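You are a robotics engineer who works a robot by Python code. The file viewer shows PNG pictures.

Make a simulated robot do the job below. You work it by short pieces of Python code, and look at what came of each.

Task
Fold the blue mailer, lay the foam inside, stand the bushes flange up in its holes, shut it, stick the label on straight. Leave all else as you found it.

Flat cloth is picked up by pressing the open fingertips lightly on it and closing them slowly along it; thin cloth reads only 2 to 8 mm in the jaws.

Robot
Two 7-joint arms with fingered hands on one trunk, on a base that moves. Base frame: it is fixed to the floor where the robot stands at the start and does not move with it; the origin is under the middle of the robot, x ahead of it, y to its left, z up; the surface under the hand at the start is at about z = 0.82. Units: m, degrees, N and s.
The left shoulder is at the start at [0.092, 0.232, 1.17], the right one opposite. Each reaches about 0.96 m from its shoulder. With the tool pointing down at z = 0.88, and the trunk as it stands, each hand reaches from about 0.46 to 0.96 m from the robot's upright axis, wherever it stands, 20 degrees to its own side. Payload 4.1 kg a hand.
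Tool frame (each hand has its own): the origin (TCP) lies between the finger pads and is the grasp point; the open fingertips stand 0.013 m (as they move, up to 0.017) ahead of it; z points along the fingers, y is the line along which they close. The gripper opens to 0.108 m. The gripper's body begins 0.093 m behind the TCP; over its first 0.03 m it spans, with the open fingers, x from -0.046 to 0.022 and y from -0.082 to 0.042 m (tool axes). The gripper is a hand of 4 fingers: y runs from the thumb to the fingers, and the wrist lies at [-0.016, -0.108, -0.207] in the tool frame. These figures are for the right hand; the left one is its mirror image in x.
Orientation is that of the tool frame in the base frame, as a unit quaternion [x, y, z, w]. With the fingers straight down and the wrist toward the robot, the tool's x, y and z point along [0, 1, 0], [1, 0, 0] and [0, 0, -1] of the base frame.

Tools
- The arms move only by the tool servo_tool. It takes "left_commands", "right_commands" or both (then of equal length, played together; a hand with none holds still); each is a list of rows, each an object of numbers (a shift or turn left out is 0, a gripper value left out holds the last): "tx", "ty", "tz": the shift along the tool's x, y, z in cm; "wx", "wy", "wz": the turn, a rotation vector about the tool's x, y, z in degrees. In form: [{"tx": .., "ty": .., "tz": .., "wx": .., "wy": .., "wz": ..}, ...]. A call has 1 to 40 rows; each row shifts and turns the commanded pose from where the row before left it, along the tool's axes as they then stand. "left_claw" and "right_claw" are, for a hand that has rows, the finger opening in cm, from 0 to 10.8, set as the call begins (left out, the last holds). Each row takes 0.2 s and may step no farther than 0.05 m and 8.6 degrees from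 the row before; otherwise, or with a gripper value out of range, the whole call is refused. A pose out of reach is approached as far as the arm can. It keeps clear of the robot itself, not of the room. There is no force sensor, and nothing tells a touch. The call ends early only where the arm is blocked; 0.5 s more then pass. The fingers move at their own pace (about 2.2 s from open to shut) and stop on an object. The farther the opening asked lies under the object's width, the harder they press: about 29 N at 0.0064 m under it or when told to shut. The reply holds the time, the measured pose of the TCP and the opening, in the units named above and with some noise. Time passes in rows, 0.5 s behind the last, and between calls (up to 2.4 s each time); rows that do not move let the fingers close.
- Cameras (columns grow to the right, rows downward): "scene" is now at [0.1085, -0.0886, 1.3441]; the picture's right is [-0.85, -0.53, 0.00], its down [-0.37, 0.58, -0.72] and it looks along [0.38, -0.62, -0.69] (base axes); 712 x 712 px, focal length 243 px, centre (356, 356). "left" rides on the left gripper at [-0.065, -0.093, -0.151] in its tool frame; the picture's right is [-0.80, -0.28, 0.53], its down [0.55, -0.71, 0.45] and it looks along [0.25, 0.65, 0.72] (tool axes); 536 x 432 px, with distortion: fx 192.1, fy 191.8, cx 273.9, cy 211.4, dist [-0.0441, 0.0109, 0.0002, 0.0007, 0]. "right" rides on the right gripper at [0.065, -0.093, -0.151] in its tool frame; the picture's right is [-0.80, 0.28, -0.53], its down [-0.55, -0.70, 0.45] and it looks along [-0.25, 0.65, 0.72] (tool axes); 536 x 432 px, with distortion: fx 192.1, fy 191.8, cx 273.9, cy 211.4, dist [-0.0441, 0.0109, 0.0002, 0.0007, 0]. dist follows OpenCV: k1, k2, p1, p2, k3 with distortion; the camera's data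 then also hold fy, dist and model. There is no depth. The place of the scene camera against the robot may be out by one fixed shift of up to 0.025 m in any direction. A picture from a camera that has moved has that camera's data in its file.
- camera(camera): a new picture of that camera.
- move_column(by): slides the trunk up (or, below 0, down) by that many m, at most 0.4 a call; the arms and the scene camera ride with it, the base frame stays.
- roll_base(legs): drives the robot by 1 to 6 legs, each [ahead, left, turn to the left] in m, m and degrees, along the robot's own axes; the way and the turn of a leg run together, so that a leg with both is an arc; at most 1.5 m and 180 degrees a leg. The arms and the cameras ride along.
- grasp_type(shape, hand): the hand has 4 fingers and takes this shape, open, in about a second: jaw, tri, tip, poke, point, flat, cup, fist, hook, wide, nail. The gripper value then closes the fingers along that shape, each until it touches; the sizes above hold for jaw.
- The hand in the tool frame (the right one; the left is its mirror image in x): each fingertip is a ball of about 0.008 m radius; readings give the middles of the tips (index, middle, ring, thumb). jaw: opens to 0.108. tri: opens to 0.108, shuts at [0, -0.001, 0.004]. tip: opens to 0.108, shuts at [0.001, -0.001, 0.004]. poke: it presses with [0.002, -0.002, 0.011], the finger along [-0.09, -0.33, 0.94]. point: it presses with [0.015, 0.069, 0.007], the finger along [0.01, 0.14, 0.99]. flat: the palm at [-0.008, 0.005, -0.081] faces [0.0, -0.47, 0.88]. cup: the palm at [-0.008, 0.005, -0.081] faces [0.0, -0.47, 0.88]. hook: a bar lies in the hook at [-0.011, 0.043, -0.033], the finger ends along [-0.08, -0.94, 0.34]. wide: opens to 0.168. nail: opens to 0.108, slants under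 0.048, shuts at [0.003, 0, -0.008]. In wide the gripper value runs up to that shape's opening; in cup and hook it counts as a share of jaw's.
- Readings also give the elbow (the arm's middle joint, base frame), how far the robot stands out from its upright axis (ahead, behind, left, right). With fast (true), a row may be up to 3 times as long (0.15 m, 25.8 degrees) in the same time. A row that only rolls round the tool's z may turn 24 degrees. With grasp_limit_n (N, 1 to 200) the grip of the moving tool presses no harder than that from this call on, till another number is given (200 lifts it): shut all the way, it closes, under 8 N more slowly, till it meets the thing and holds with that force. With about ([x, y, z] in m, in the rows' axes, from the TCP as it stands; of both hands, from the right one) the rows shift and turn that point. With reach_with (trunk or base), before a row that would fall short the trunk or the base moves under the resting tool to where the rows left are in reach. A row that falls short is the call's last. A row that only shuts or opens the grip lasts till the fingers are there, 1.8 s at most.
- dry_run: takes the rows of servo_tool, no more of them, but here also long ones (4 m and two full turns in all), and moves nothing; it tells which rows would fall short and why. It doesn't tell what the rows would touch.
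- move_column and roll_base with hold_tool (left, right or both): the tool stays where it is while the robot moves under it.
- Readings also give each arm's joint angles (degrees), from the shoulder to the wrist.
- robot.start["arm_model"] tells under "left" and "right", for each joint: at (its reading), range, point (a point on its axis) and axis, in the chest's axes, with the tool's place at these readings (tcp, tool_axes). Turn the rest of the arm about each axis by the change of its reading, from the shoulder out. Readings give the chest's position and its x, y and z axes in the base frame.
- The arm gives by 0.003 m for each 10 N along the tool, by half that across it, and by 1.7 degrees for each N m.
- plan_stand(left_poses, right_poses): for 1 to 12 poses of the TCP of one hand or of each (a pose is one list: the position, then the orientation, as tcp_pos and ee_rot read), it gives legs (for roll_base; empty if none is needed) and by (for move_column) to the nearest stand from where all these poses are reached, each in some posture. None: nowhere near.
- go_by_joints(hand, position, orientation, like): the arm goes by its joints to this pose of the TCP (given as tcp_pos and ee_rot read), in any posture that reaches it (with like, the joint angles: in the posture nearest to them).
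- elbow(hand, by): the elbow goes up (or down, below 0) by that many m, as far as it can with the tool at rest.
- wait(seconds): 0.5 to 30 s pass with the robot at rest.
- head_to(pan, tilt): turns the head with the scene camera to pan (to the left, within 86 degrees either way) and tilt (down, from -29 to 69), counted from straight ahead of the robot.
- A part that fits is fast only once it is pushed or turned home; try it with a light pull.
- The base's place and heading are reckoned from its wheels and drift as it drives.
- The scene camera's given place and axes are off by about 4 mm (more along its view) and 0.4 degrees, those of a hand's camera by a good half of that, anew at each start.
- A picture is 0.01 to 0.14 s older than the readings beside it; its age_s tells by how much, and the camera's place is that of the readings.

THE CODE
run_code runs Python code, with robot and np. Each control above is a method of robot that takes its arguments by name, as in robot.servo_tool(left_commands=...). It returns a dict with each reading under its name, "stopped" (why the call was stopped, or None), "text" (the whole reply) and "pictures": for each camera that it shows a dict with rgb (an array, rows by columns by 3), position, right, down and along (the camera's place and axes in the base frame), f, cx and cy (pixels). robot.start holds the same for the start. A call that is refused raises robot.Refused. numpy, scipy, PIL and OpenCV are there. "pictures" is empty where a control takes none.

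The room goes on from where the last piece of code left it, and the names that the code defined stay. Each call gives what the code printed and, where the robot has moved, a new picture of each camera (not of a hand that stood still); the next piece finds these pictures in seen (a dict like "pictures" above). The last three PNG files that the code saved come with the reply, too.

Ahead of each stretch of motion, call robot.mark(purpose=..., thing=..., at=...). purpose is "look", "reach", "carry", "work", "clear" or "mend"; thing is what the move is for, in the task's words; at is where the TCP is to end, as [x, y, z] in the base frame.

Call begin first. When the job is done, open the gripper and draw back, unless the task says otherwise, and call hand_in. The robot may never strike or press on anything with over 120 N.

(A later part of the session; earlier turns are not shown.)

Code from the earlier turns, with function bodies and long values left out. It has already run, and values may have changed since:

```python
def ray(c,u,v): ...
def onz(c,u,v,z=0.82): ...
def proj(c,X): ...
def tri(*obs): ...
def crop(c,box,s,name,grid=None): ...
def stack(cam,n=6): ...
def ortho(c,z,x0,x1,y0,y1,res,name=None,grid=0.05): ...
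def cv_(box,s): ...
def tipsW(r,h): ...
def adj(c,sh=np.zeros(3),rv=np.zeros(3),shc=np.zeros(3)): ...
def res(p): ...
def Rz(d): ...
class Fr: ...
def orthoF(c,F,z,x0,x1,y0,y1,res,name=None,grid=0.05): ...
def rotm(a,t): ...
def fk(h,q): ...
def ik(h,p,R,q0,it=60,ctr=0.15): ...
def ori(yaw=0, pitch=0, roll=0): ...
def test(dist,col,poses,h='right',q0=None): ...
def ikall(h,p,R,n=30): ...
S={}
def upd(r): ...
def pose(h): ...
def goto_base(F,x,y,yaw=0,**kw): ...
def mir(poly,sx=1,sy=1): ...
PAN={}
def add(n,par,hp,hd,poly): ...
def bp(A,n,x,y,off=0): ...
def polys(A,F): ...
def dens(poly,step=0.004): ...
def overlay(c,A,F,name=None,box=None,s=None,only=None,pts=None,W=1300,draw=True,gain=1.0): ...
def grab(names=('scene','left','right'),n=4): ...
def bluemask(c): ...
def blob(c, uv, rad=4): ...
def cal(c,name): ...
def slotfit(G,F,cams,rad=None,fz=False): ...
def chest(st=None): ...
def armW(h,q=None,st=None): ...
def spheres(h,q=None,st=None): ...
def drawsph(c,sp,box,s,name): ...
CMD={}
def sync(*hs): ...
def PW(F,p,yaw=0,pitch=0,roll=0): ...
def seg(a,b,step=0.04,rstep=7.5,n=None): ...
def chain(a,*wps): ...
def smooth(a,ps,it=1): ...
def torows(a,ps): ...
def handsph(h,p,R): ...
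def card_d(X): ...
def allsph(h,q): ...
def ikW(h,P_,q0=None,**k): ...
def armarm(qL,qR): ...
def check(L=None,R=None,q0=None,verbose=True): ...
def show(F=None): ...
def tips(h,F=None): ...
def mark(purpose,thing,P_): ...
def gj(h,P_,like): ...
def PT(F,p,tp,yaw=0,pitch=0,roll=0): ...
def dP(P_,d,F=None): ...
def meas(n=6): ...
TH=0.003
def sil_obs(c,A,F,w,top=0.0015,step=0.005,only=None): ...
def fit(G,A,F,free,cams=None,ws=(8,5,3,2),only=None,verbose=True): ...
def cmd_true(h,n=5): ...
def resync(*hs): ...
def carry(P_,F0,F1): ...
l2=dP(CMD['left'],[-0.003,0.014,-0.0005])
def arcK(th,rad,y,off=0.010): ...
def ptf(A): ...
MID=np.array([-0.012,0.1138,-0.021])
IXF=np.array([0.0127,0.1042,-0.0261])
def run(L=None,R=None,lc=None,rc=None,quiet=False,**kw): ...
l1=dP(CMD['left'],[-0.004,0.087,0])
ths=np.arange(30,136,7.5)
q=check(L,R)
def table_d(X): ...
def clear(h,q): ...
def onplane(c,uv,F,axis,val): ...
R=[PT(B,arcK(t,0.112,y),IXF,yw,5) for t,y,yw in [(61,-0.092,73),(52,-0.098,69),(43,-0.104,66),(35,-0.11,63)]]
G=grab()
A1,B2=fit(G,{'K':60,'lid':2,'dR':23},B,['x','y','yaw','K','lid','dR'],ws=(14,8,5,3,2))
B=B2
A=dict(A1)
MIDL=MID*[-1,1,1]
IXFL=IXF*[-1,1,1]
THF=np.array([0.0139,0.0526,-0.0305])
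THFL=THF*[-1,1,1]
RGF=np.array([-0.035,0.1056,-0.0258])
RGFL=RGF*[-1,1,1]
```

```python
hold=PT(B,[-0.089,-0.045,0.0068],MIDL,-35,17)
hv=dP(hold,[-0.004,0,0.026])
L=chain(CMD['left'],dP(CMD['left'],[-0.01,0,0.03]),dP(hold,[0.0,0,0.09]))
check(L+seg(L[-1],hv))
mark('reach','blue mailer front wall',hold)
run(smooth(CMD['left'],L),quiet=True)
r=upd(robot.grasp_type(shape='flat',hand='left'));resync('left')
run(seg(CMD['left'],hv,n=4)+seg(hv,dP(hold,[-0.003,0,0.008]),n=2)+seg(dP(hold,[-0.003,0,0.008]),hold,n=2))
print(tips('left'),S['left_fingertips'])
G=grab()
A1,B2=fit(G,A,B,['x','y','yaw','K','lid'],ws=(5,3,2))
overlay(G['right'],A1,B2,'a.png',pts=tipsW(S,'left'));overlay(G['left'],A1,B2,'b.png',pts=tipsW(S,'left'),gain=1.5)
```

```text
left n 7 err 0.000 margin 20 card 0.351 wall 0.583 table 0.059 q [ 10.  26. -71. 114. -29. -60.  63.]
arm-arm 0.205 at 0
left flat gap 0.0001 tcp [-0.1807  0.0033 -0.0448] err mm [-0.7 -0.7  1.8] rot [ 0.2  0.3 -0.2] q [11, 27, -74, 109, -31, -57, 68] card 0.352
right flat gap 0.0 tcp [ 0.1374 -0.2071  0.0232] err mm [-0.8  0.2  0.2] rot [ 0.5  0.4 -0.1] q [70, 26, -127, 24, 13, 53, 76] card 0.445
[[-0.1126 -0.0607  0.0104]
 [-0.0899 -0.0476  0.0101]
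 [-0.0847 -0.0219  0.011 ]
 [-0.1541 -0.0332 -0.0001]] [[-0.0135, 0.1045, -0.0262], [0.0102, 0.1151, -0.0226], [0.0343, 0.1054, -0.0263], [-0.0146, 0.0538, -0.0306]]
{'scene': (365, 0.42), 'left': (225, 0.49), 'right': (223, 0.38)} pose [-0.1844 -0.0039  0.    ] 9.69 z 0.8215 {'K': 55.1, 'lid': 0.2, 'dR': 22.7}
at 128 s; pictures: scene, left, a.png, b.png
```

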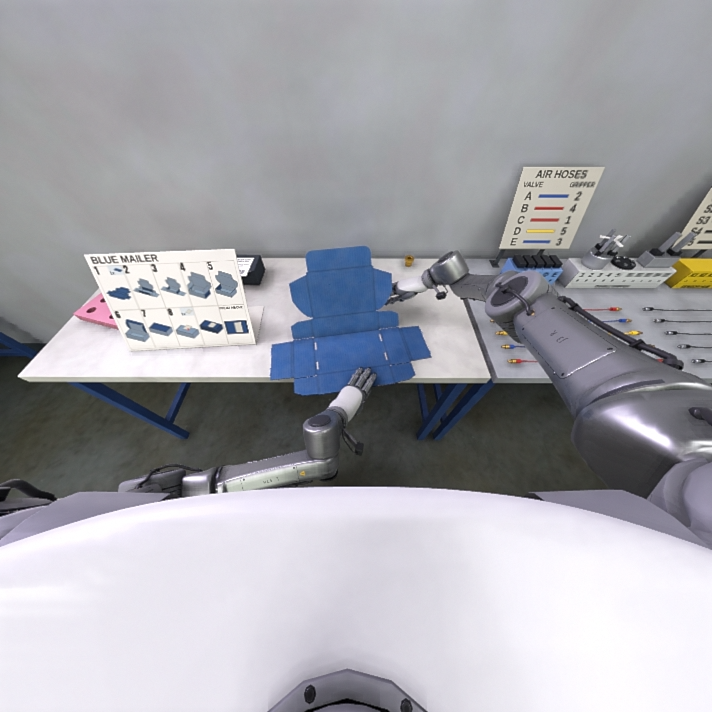

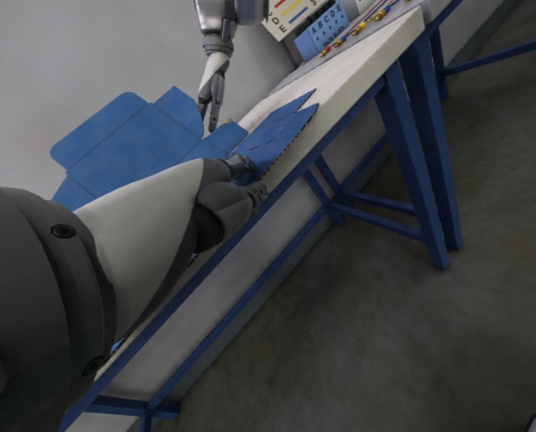

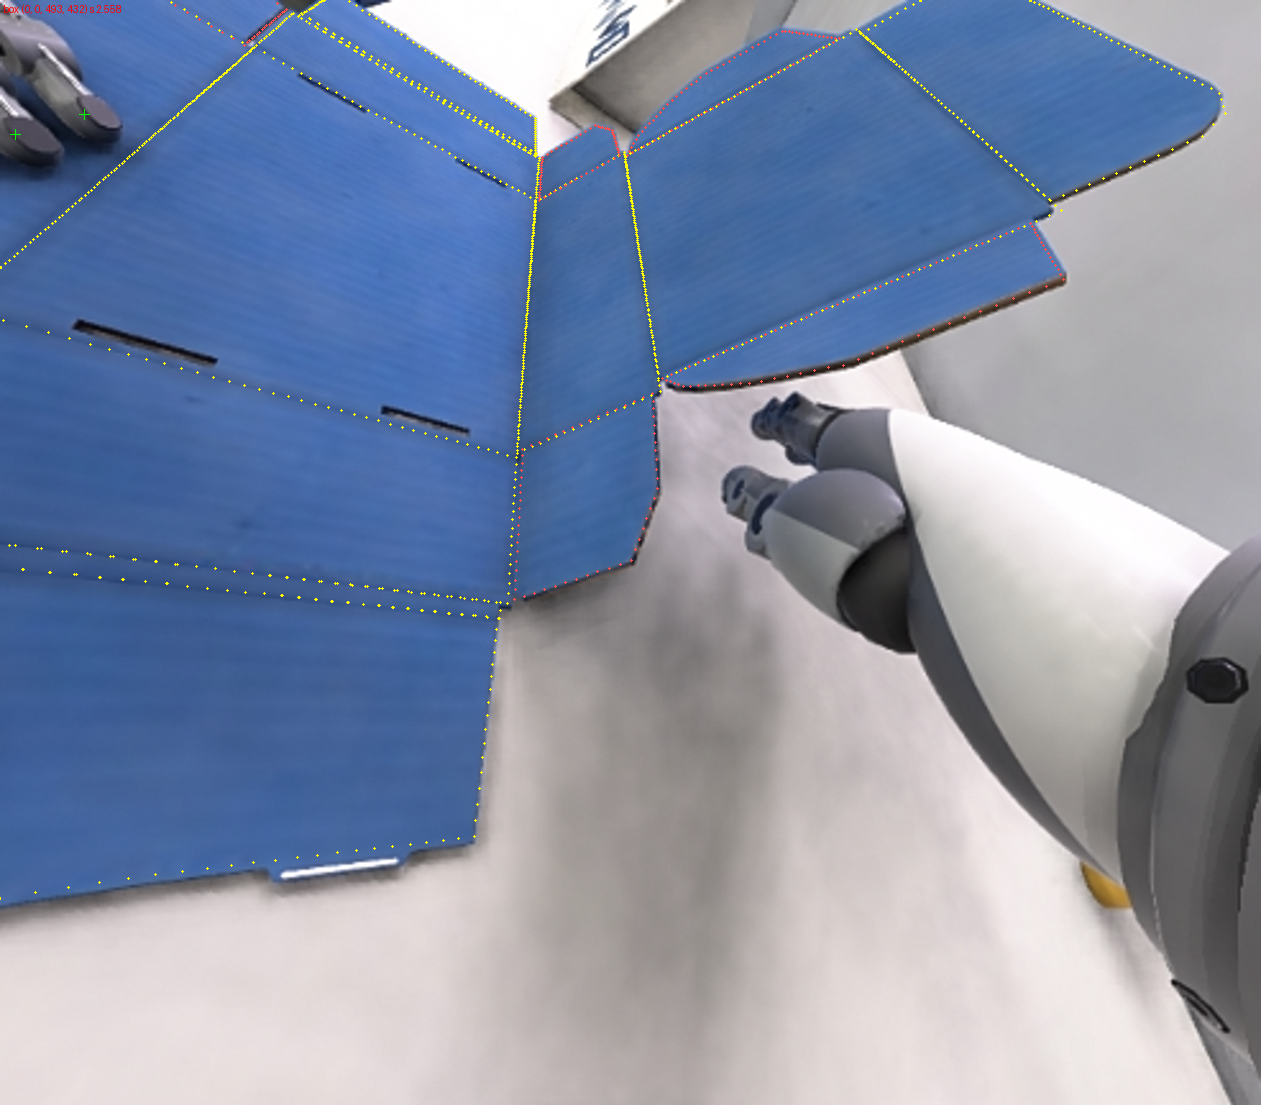

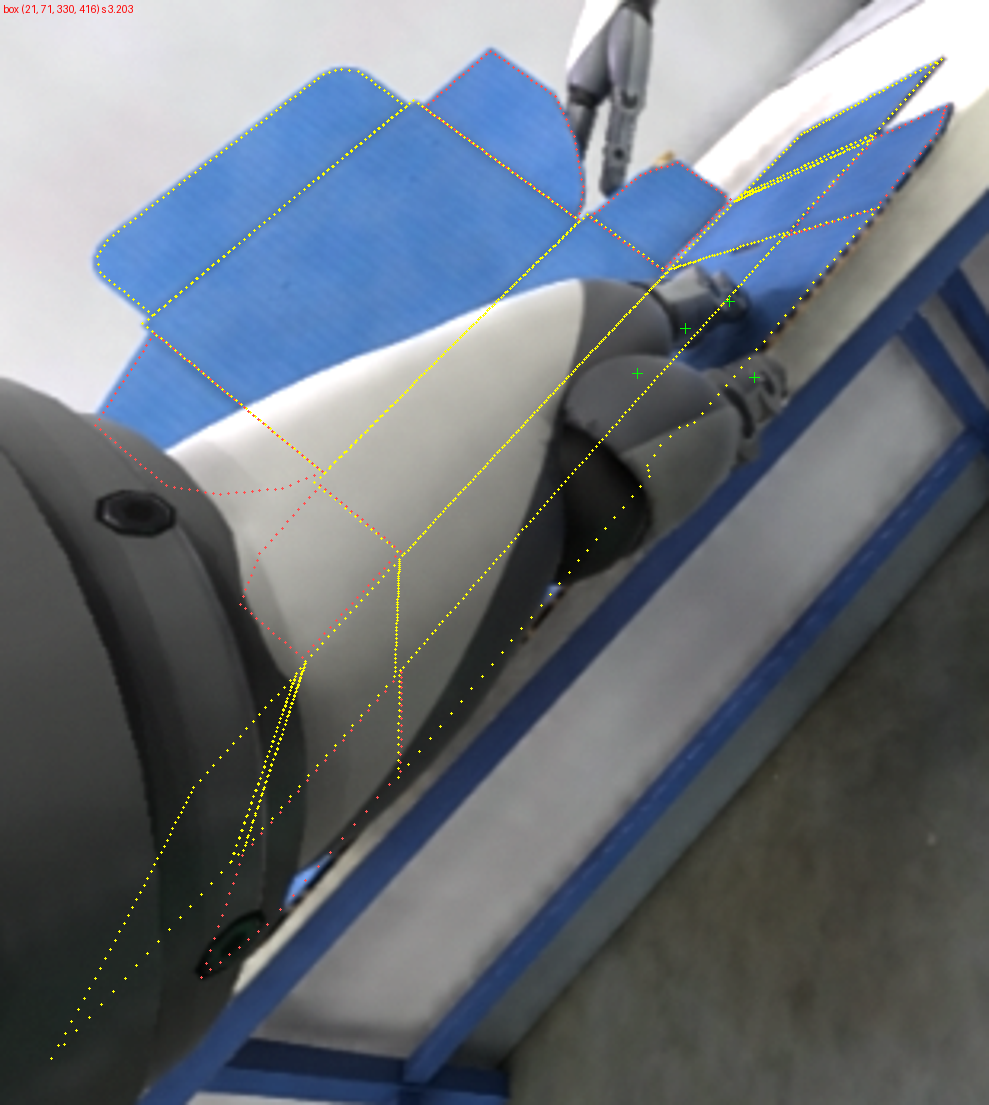

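```python
B=B2
R=[PT(B,arcK(t,rd,y),IXF,yw,5) for t,rd,y,yw in [(37,0.10,-0.09,67),(40,0.092,-0.072,71),(50,0.09,-0.07,76)]]
R+=[PT(B,arcK(t,0.09+max(0,t-110)*0.00025,-0.07),IXF,min(86,76+(t-50)*0.3),5) for t in np.arange(60,151,9)]
check(None,R)
mark('work','blue mailer back wall',R[-1])
run([dP(CMD['left'],[0,0,-0.001])],R)
G=grab()
A1,B2=fit(G,{'K':148,'lid':5,'dR':23},B,['x','y','yaw','K','lid'],ws=(14,8,5,3,2))
overlay(G['right'],A1,B2,'a.png',pts=tipsW(S,'right'));overlay(G['left'],A1,B2,'b.png',pts=tipsW(S,'left'),gain=1.5)
```

```text
right n 14 err 0.093 margin 1 card 0.385 wall 0.332 table 0.073 q [  70.   45. -110.   64.  -16.   45.   70.]
arm-arm 0.166 at 13
NOT RUN: right hand would fall short: row 3 (row 3: joint 3 at its end (1 is at the shoulder); short by 0.01 m and 5.0 degrees; another posture of the arm reaches the last pose; with reach_with the robot looks for a place from which the rows are in reach)
left fingertips at the last pose, as now bent (base frame): [[0.14, -0.608, 0.829], [0.165, -0.597, 0.828], [0.173, -0.572, 0.829], [0.102, -0.577, 0.818]]
right fingertips at the last pose, as now bent (base frame): [[0.246, -0.629, 0.884], [0.272, -0.
Traceback (most recent call last):
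  File "code63", line 7, in <module>
    run([dP(CMD['left'],[0,0,-0.001])],R)
    ~~~^^^^^^^^^^^^^^^^^^^^^^^^^^^^^^^^^^
  File "code52", line 12, in run
    if 'short' in d and not kw.get('reach_with'): print('NOT RUN:',d[:500]);raise RuntimeError('reach')
                                                                            ^^^^^^^^^^^^^^^^^^^^^^^^^^^
RuntimeError: reach
at 128 s; pictures: scene
```

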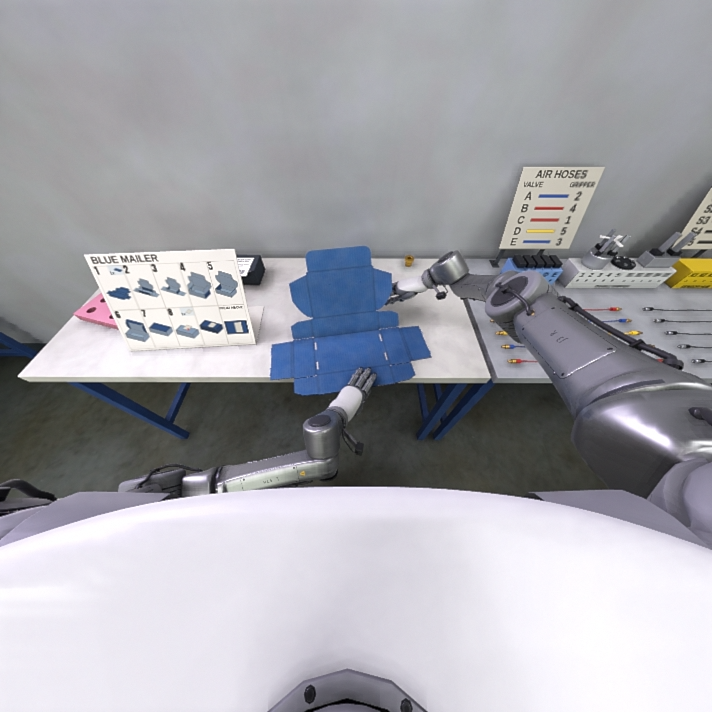

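```python
R=[PT(B,arcK(t,rd,y),IXF,yw,5) for t,rd,y,yw in [(37,0.10,-0.094,63),(41,0.092,-0.078,65),(50,0.09,-0.075,69)]]
R+=[PT(B,arcK(t,0.09+max(0,t-110)*0.00025,-0.072),IXF,min(86,69+(t-50)*0.38),5) for t in np.arange(60,151,9)]
check(None,R)
run([dP(CMD['left'],[0,0,-0.001])],R)
G=grab()
A1,B2=fit(G,{'K':148,'lid':5,'dR':23},B,['x','y','yaw','K','lid'],ws=(14,8,5,3,2))
overlay(G['right'],A1,B2,'a.png',pts=tipsW(S,'right'));overlay(G['left'],A1,B2,'b.png',pts=tipsW(S,'left'),gain=1.5)
```

```text
right n 14 err 0.000 margin 26 card 0.407 wall 0.336 table 0.073 q [  66.   45. -101.   62.  -26.   48.   74.]
arm-arm 0.168 at 13
left flat gap 0.1037 tcp [-0.1824  0.0042 -0.0471] err mm [-2.3 -0.1  0.5] rot [-0.3  0.3 -0.1] q [11, 27, -73, 108, -32, -56, 69] card 0.353
right flat gap 0.1035 tcp [ 0.0008 -0.175   0.0283] err mm [ 0.5 -0.9  2.7] rot [-0.4  0.3  0.7] q [75, 45, -120, 67, -4, 42, 63] card 0.424
{'scene': (286, 0.53), 'left': (142, 0.6), 'right': (210, 0.91)} pose [-0.1884 -0.0016  0.    ] 10.21 z 0.8215 {'K': 142.8, 'lid': 10.7, 'dR': 23.0}
at 133 s; pictures: scene, right, left, a.png, b.png
```

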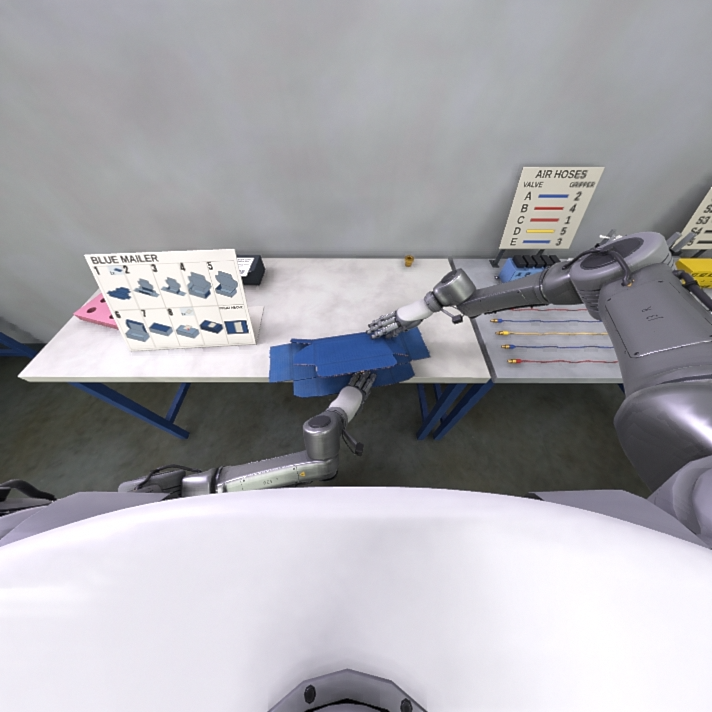

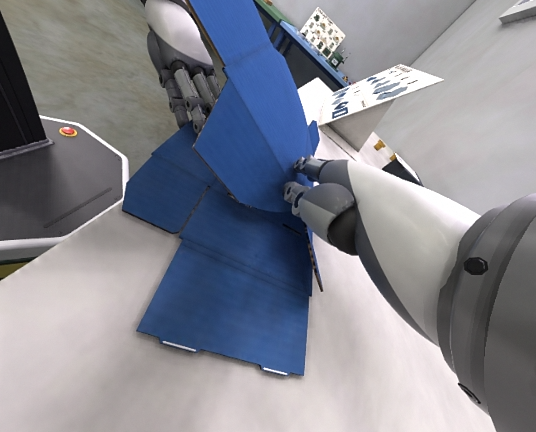

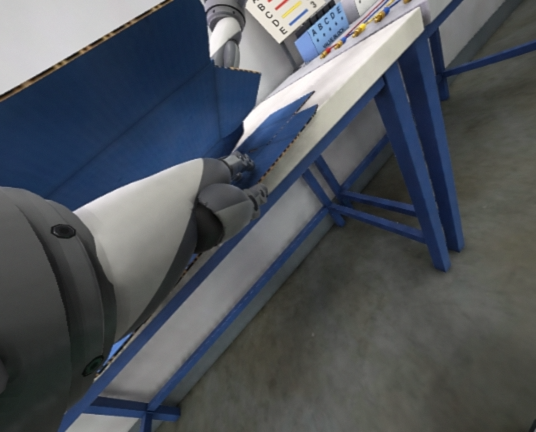

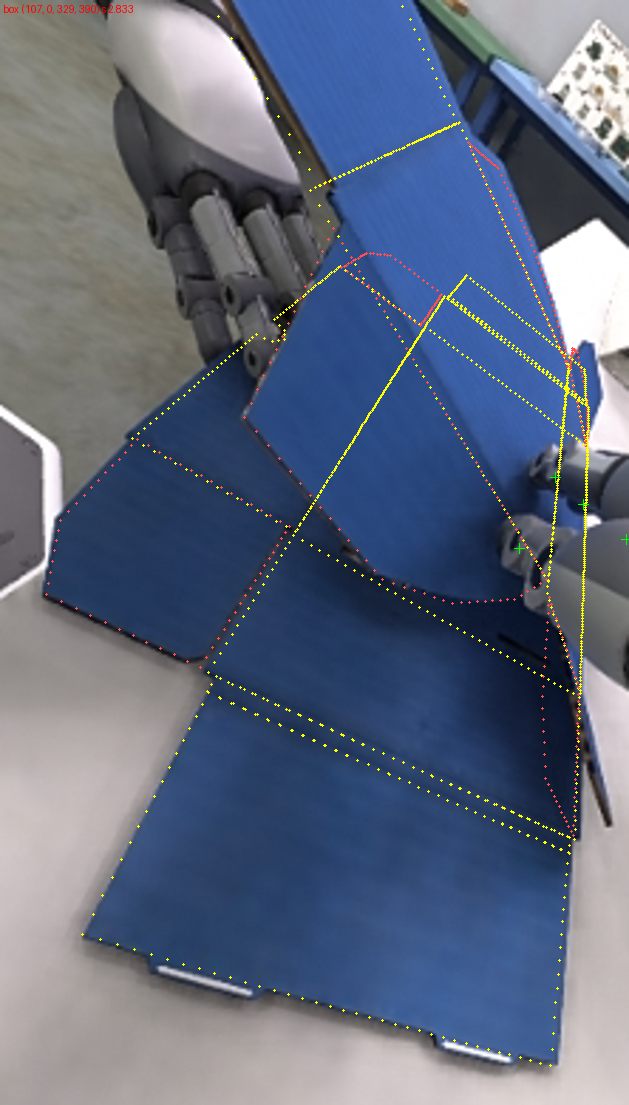

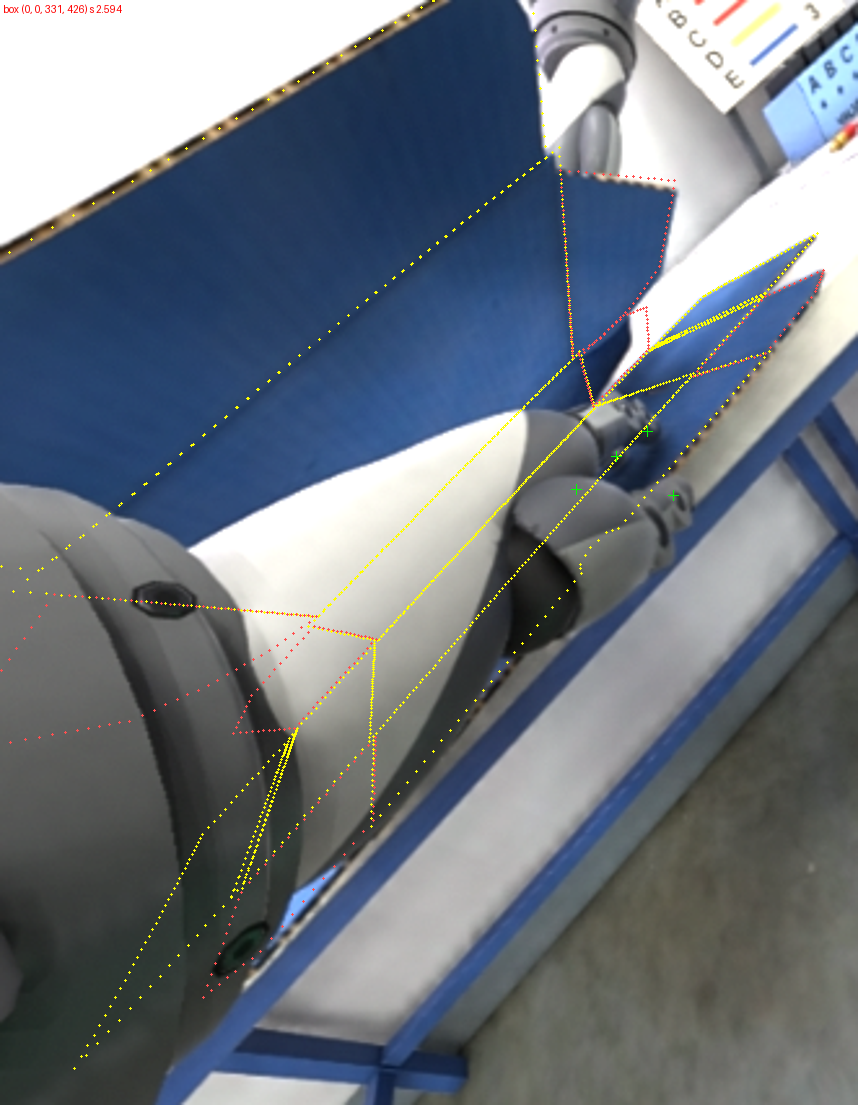

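```python
for A0 in ({'K':128,'lid':25,'dR':23},{'K':143,'lid':10,'dR':23,'eKR':-25,'eKL':-25}):
    A2,B3=fit(G,A0,B2,['x','y','yaw','K','lid','dR','T']+(['eKR','eKL'] if 'eKR' in A0 else []),ws=(8,5,3,2))
    nm='a.png' if 'eKR' not in A0 else 'b.png'
    overlay(G['right'],A2,B3,nm,box=(180,60,360,330),gain=1.5,W=1300)
overlay(G['right'],A2,B3,'c.png',box=(180,60,360,330),gain=1.6,W=1300,draw=False)
```

```text
{'scene': (308, 0.64), 'left': (106, 0.56), 'right': (175, 0.83)} pose [-0.1895 -0.0019  0.    ] 10.42 z 0.8215 {'K': 126.8, 'lid': 31.9, 'dR': 23.3, 'T': -32.6}
{'scene': (279, 0.5), 'left': (172, 0.47), 'right': (206, 0.64)} pose [-0.1896 -0.0017  0.    ] 10.5 z 0.8215 {'K': 141.8, 'lid': 10.4, 'dR': 29.3, 'eKR': -15.0, 'eKL': -9.7, 'T': 5.7}
at 133 s; pictures: a.png, b.png, c.png
```

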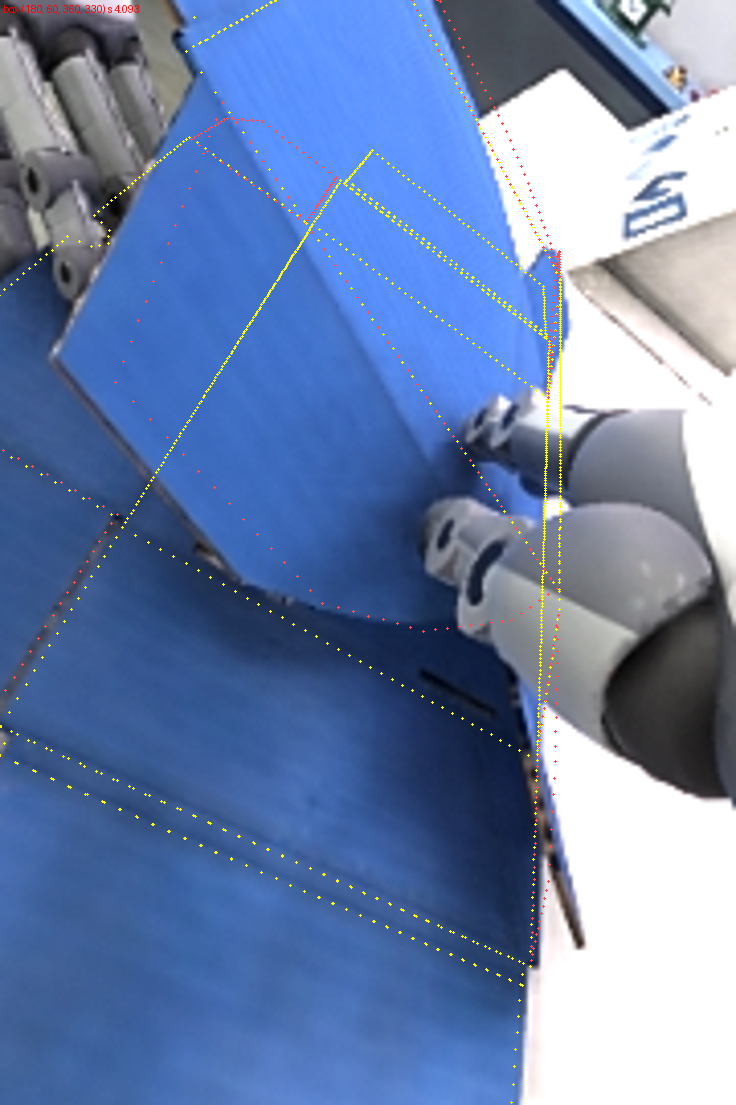

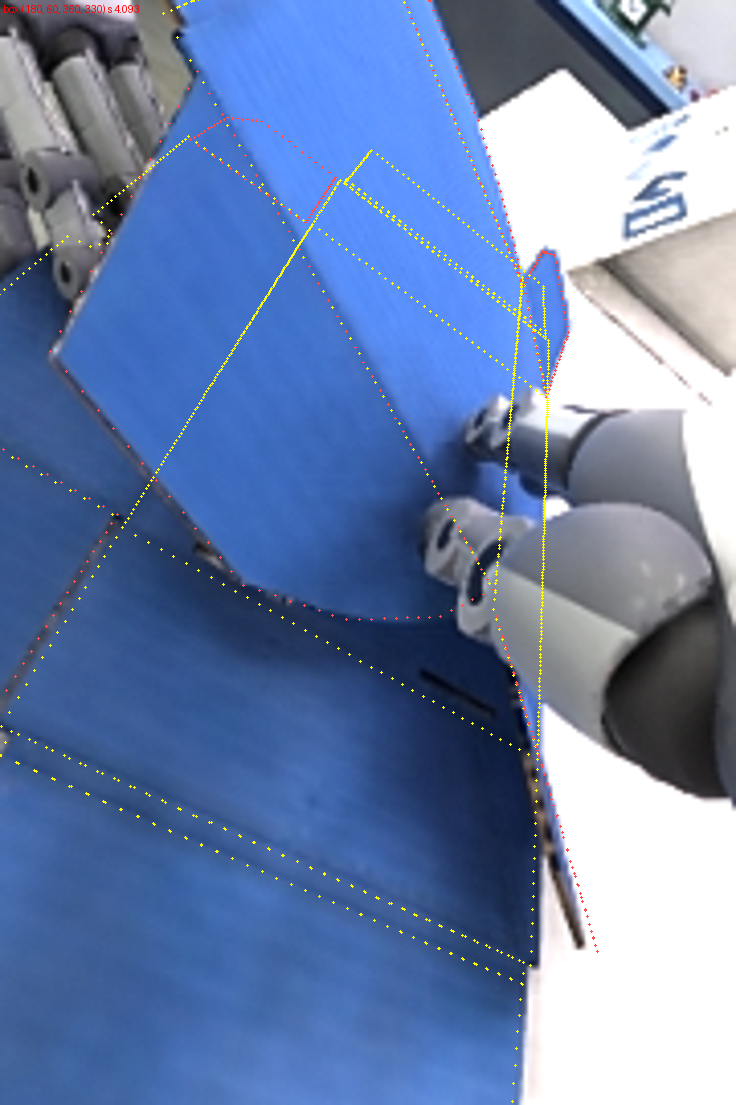

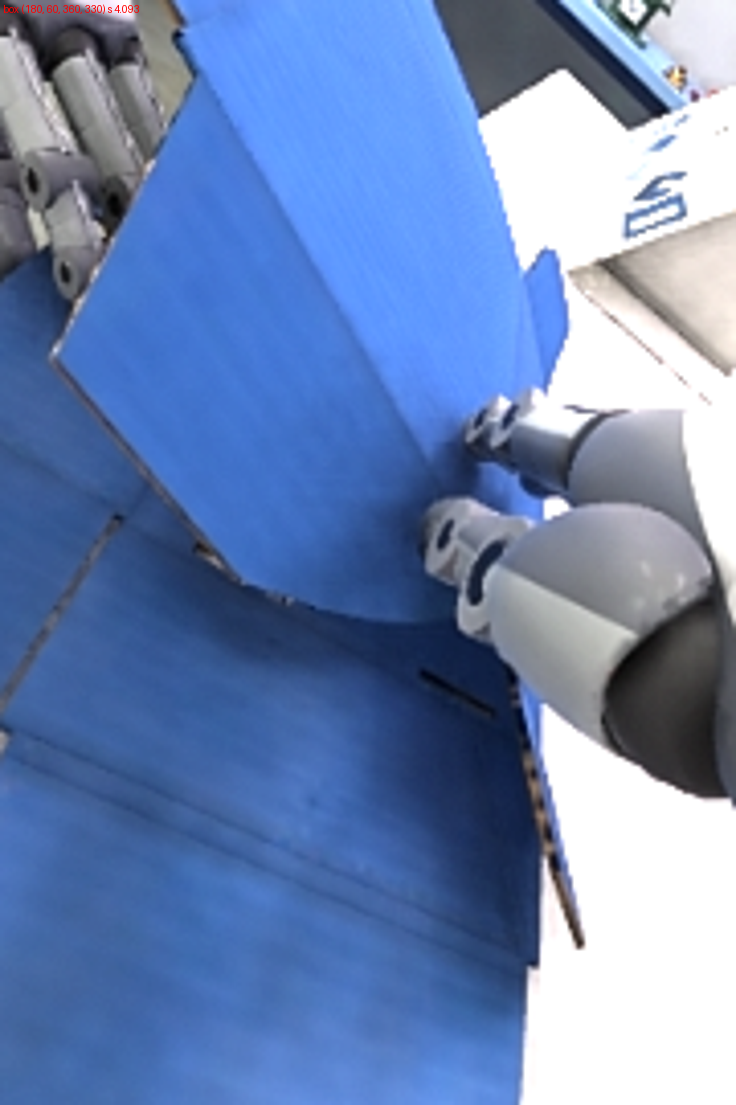

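```python
B=B3
R=[PT(B,arcK(t,rd,-0.072),IXF,86,3) for t,rd in [(152,0.096),(158,0.092),(163,0.089),(167,0.087),(170,0.086)]]
check(None,R)
run(None,R)
G=grab()
A1,B2=fit(G,{'K':164,'lid':5,'dR':20,'eKR':-30,'eKL':-30},B,['x','y','yaw','K','lid','dR','eKR','eKL'],ws=(10,6,4,3,2))
overlay(G['right'],A1,B2,'a.png',pts=tipsW(S,'right'),gain=1.3);overlay(G['left'],A1,B2,'b.png',pts=tipsW(S,'left'),gain=1.5)
```

```text
right n 5 err 0.000 margin 28 card 0.416 wall 0.442 table 0.048 q [  69.   42. -113.   61.  -14.   44.   67.]
arm-arm 0.155 at 4
left flat gap 0.1037 tcp [-0.178   0.0032 -0.0476] err mm [-2.7 -0.4 -0. ] rot [-0.3  0.3 -0.1] q [11, 27, -73, 108, -32, -56, 69] card 0.351
right flat gap 0.0002 tcp [-0.0022 -0.1763  0.0065] err mm [-1.  -0.9 11.2] rot [-3.4  0.2  0.5] q [71, 43, -118, 63, -4, 44, 60] card 0.421
{'scene': (265, 0.43), 'left': (108, 0.3), 'right': (212, 0.51)} pose [-0.1899 -0.0006  0.    ] 10.59 z 0.8215 {'K': 152.9, 'lid': 17.6, 'dR': 35.7, 'eKR': -38.0, 'eKL': -39.5}
at 140 s; pictures: scene, right, a.png, b.png
```

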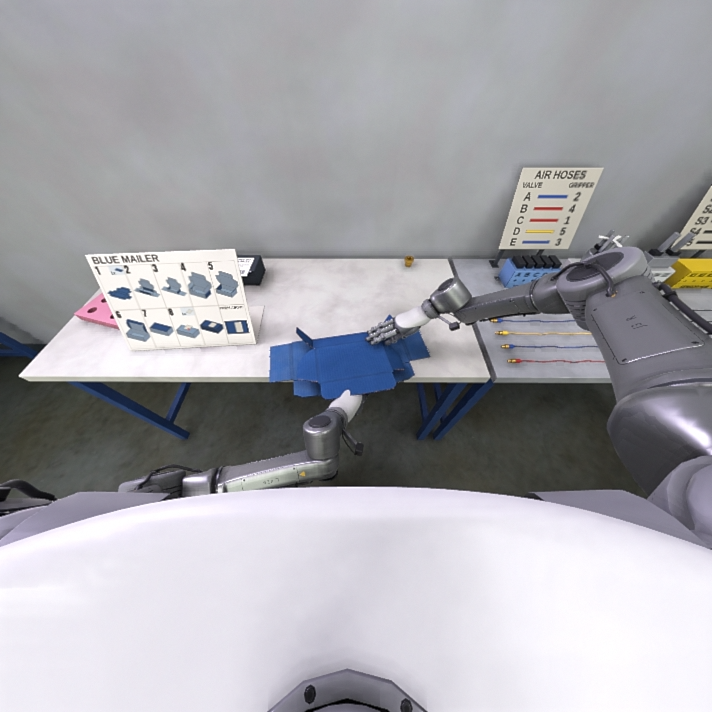

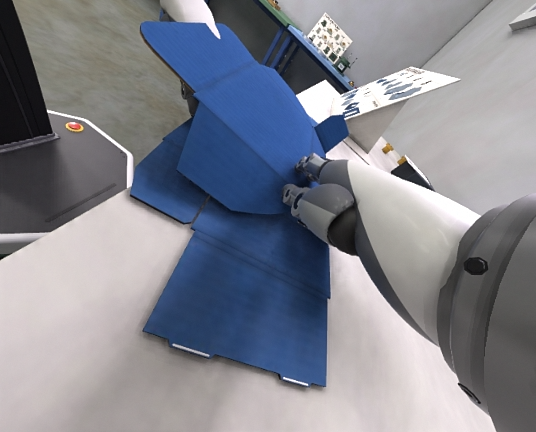

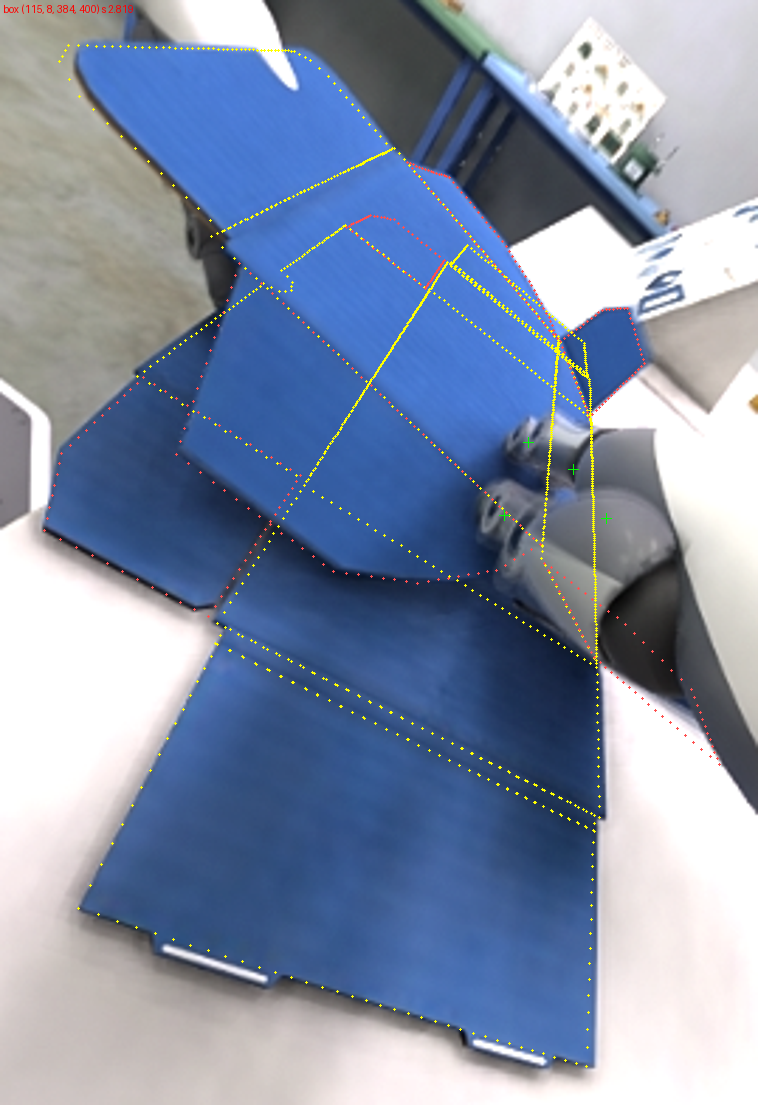

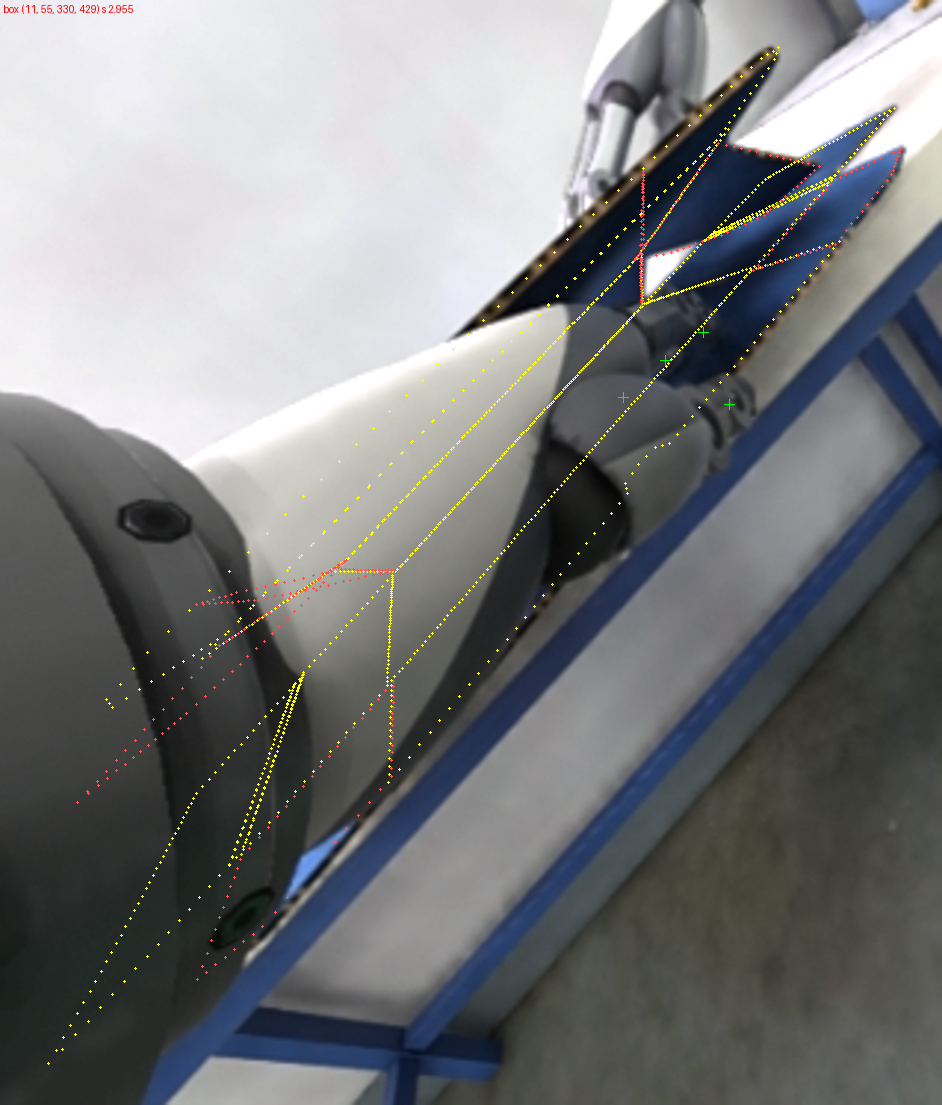

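```python
B=B2
R=[PT(B,arcK(t,0.10+max(0,150-t)*0.00015,-0.078),IXF,min(86,69+(t-50)*0.38),5) for t in np.arange(155,54,-11)]
R+=[PT(B,arcK(46,0.112,-0.11),IXF,66,5),PT(B,arcK(46,0.112,-0.15),IXF,64,5),PT(B,arcK(50,0.112,-0.19),IXF,64,5)]
check(None,R)
mark('clear','blue mailer back wall',R[-1])
run(None,R)
G=grab()
A1,B2=fit(G,{'K':70,'lid':5,'dR':23,'eKR':-15,'eKL':-15},B,['x','y','yaw','K','lid','dR','eKR','eKL','T'],ws=(12,8,5,3,2))
overlay(G['right'],A1,B2,'a.png',gain=1.2);overlay(G['scene'],A1,B2,'b.png')
```

```text
right n 13 err 0.001 margin 8 card 0.405 wall 0.327 table 0.069 q [  68.   28. -139.   15.   25.   65.   71.]
arm-arm 0.162 at 0
left flat gap 0.1037 tcp [-0.1761  0.0018 -0.0458] err mm [-0.8 -0.9  1.8] rot [-0.   0.3 -0.1] q [11, 27, -74, 109, -31, -57, 68] card 0.352
right flat gap 0.0002 tcp [ 0.1228 -0.2883  0.0461] err mm [-0.  -1.4 -0.2] rot [ 0.2  0.2 -0.5] q [67, 29, -128, 14, 14, 66, 72] card 0.517
{'scene': (346, 0.44), 'left': (172, 0.87), 'right': (186, 0.53)} pose [-0.1871 -0.0018  0.    ] 9.43 z 0.8215 {'K': 95.8, 'lid': 10.8, 'dR': 22.2, 'eKR': -26.5, 'eKL': -24.2, 'T': -1.2}
at 144 s; pictures: scene, right, a.png, b.png
```

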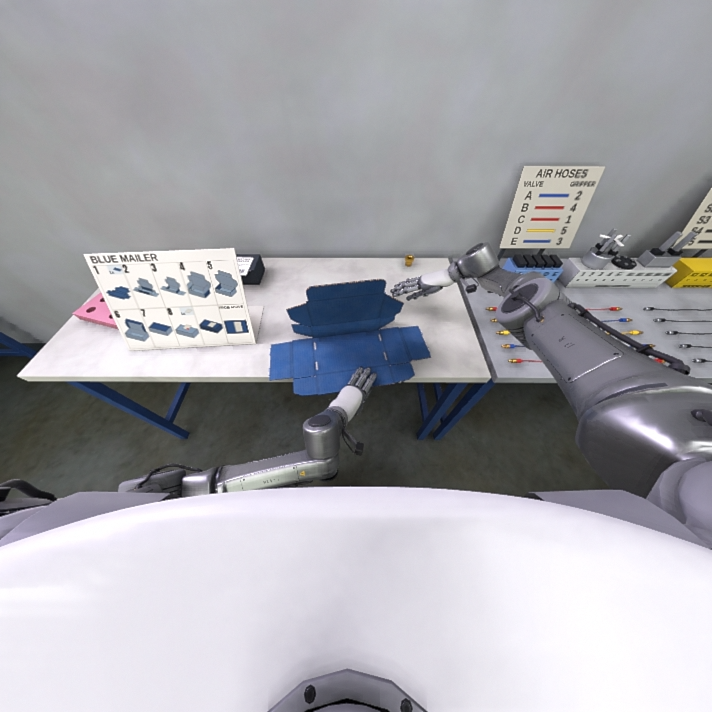

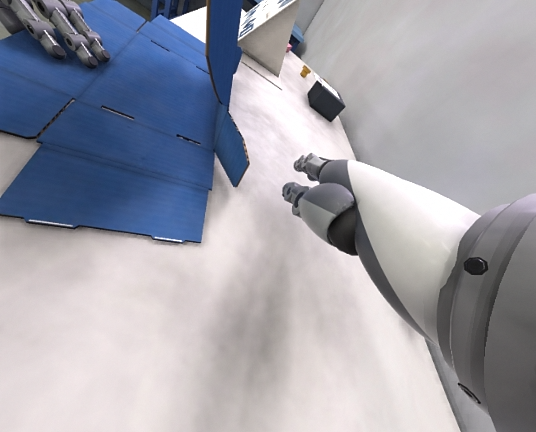

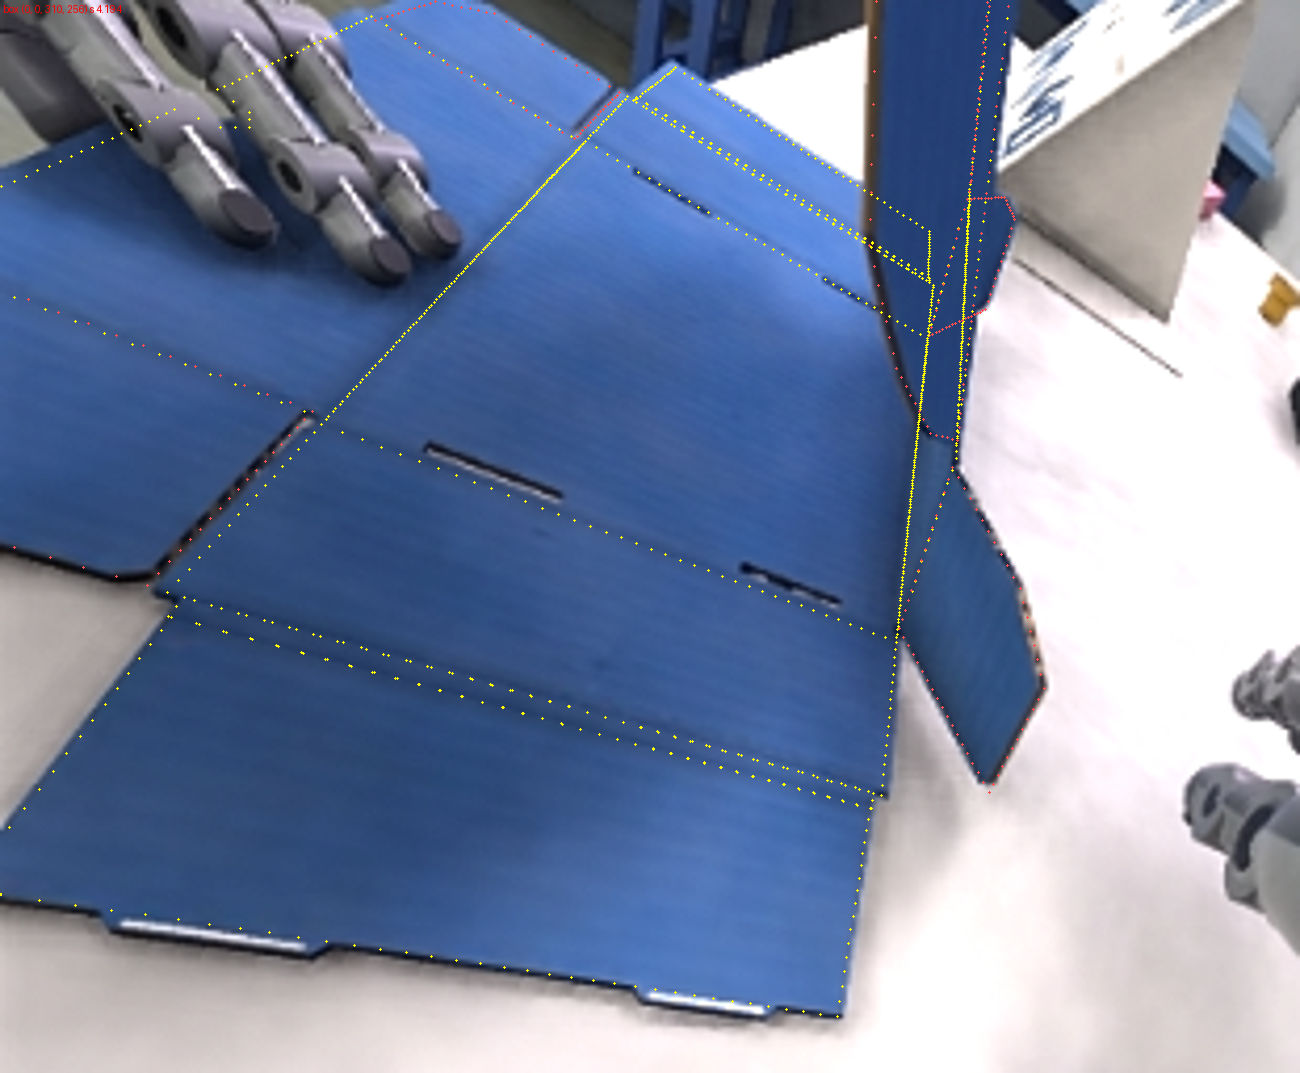

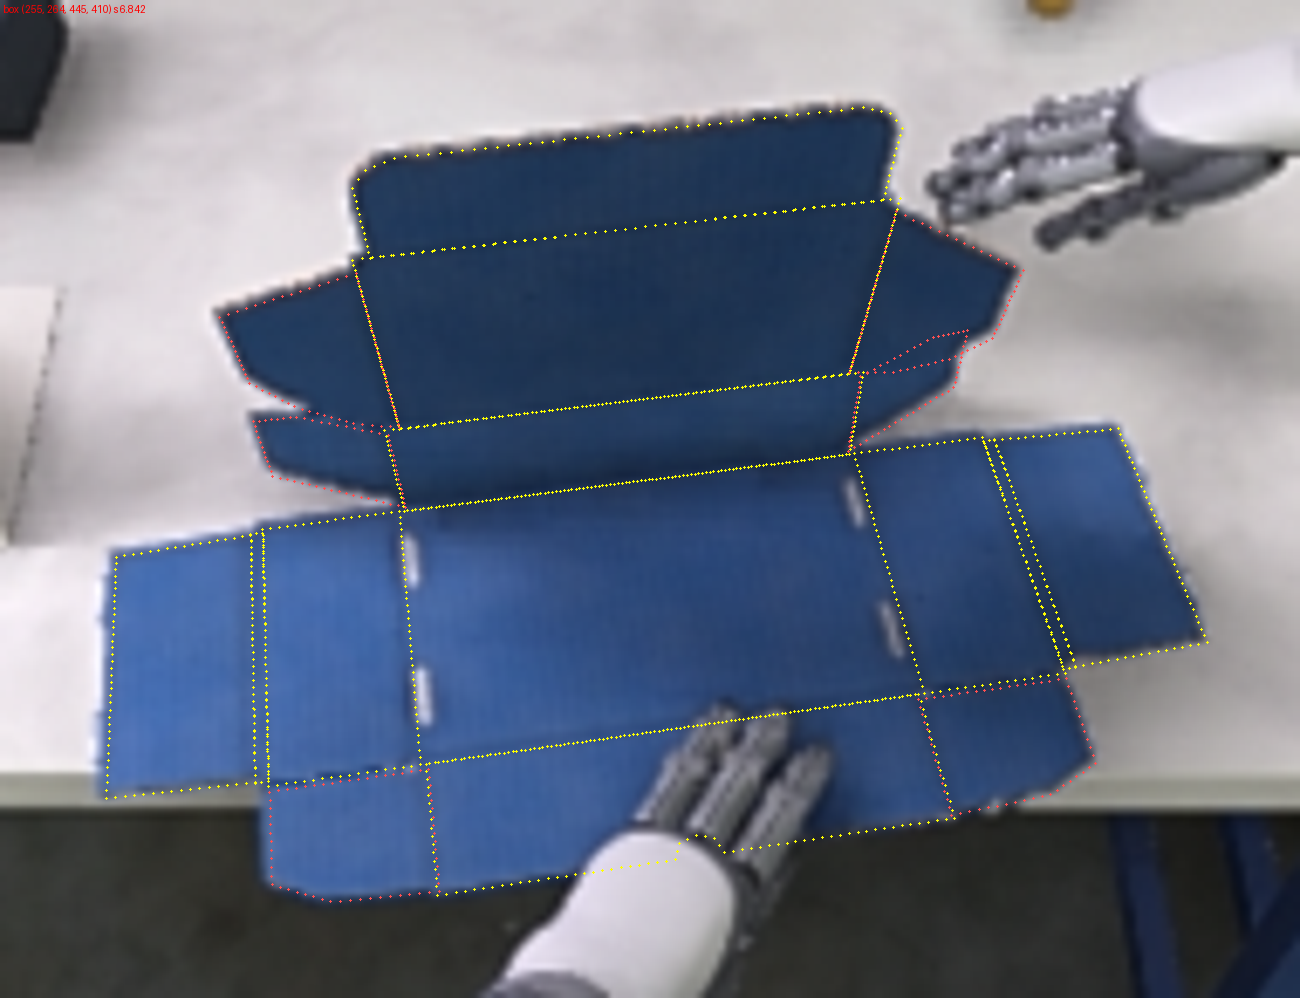

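```python
B=B2;A=dict(A1);A['T']=0
def arcF(th,rad,y,off=0.0095):
    t=np.radians(th);return np.array([-0.0763-rad*np.cos(t)-off*np.sin(t),y,0.0015+rad*np.sin(t)-off*np.cos(t)])
# simple model of the flat hand for checks against the panels
def flatsph(h,P_):
    sx=1 if h=='right' else -1;d=np.array([0,0.88,0.47]);o=[]
    for t,xk in((IXF,0.008),(MID,-0.012),(RGF,-0.032)):
        k=np.array([xk,0.040,-0.068])
        for u in np.linspace(0,1,6): o.append((t+(k-t)*u,0.008+0.004*u))
    for u in np.linspace(0,1,5): o.append((THF+(np.array([0.006,-0.03,-0.075])-THF)*u,0.009+0.011*u))
    for x in(-0.03,-0.012,0.003):
        for u in np.linspace(0,1,4): o.append((np.array([x,0.03-0.07*u,-0.078-0.045*u]),0.018+0.004*u))
    o+=[(np.array([-0.016,-0.06,-0.14]),0.034),(np.array([-0.016,-0.108,-0.207]),0.055),(np.array([0.07,-0.097,-0.16]),0.024)]
    return [(P_[0]+P_[1]@(p*[sx,1,1]),rr) for p,rr in o]
from matplotlib.path import Path as MPath
def pan_dist(X,A,F,names):
    T=ptf(A);x=F.l(X);out={}
    for n in names:
        R_,t=T[n];q=(x-t)@R_;poly=PAN[n]['poly'][:,:2];a=poly;b=np.roll(poly,-1,0);ab=b-a
        u=np.clip(((q[:,None,:2]-a)*ab).sum(2)/(ab*ab).sum(1),0,1);de=np.linalg.norm(q[:,None,:2]-(a+u[...,None]*ab),axis=2).min(1)
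        de[MPath(poly).contains_points(q[:,:2])]=0;out[n]=np.hypot(de,q[:,2]-TH/2)-TH/2
    return out
def gaps(h,ps,A,F=None,names=None,model=None,thr=0.012):
    F=F or B;best={}
    for i,P_ in enumerate(ps):
        sp=(model or flatsph)(h,P_);X=np.array([s[0] for s in sp]);rr=np.array([s[1] for s in sp])
        for n,d in pan_dist(X,A[i] if isinstance(A,list) else A,F,names or list(PAN)).items():
            d=d-rr;j=int(np.argmin(d))
            if n not in best or d[j]<best[n][0]: best[n]=(d[j],i,j)
    print(h,{n:(round(v[0]*1000),v[1],v[2]) for n,v in best.items() if v[0]<thr})
holdR=PT(B,[0.031,-0.03,0.0068],MID,84,5)
w1=PT(B,[0.12,-0.235,0.075],MID,70,5);w2=PT(B,[0.04,-0.2,0.035],MID,82,5);w3=dP(holdR,[0,-0.01,0.012])
R=smooth(CMD['right'],chain(CMD['right'],w1,w2,w3))+seg(w3,holdR,n=3)
gaps('right',R,A)
f0=PT(B,arcF(-6,0.052,0.05),RGFL,-35,14)
l1=dP(CMD['left'],[-0.015,0.005,0.014]);l2=dP(f0,[-0.035,0,0.032]);l3=dP(f0,[-0.035,0,0])
L=[CMD['left']]*4+chain(CMD['left'],l1,(l2,0.03),(l3,0.02),(f0,0.015))
q=check(L,R);gaps('left',L[5:],A)
ths=np.arange(4,146,10)
L2=[PT(B,arcF(t,0.052,0.05),RGFL,-35,14-t*0.08) for t in ths]
check(L2,None,q);gaps('left',L2,[dict(A,F=t) for t in ths]);gaps('right',[holdR]*len(ths),[dict(A,F=t,eFR=min(0,(127-t)*1.3)) for t in ths])
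print(robot.dry_run(left_commands=torows(CMD['left'],L+L2))['text'][:300])
```

```text
Traceback (most recent call last):
  File "code68", line 16, in <module>
    from matplotlib.path import Path as MPath
ModuleNotFoundError: No module named 'matplotlib'
at 144 s; pictures: none, as the robot has not moved
```

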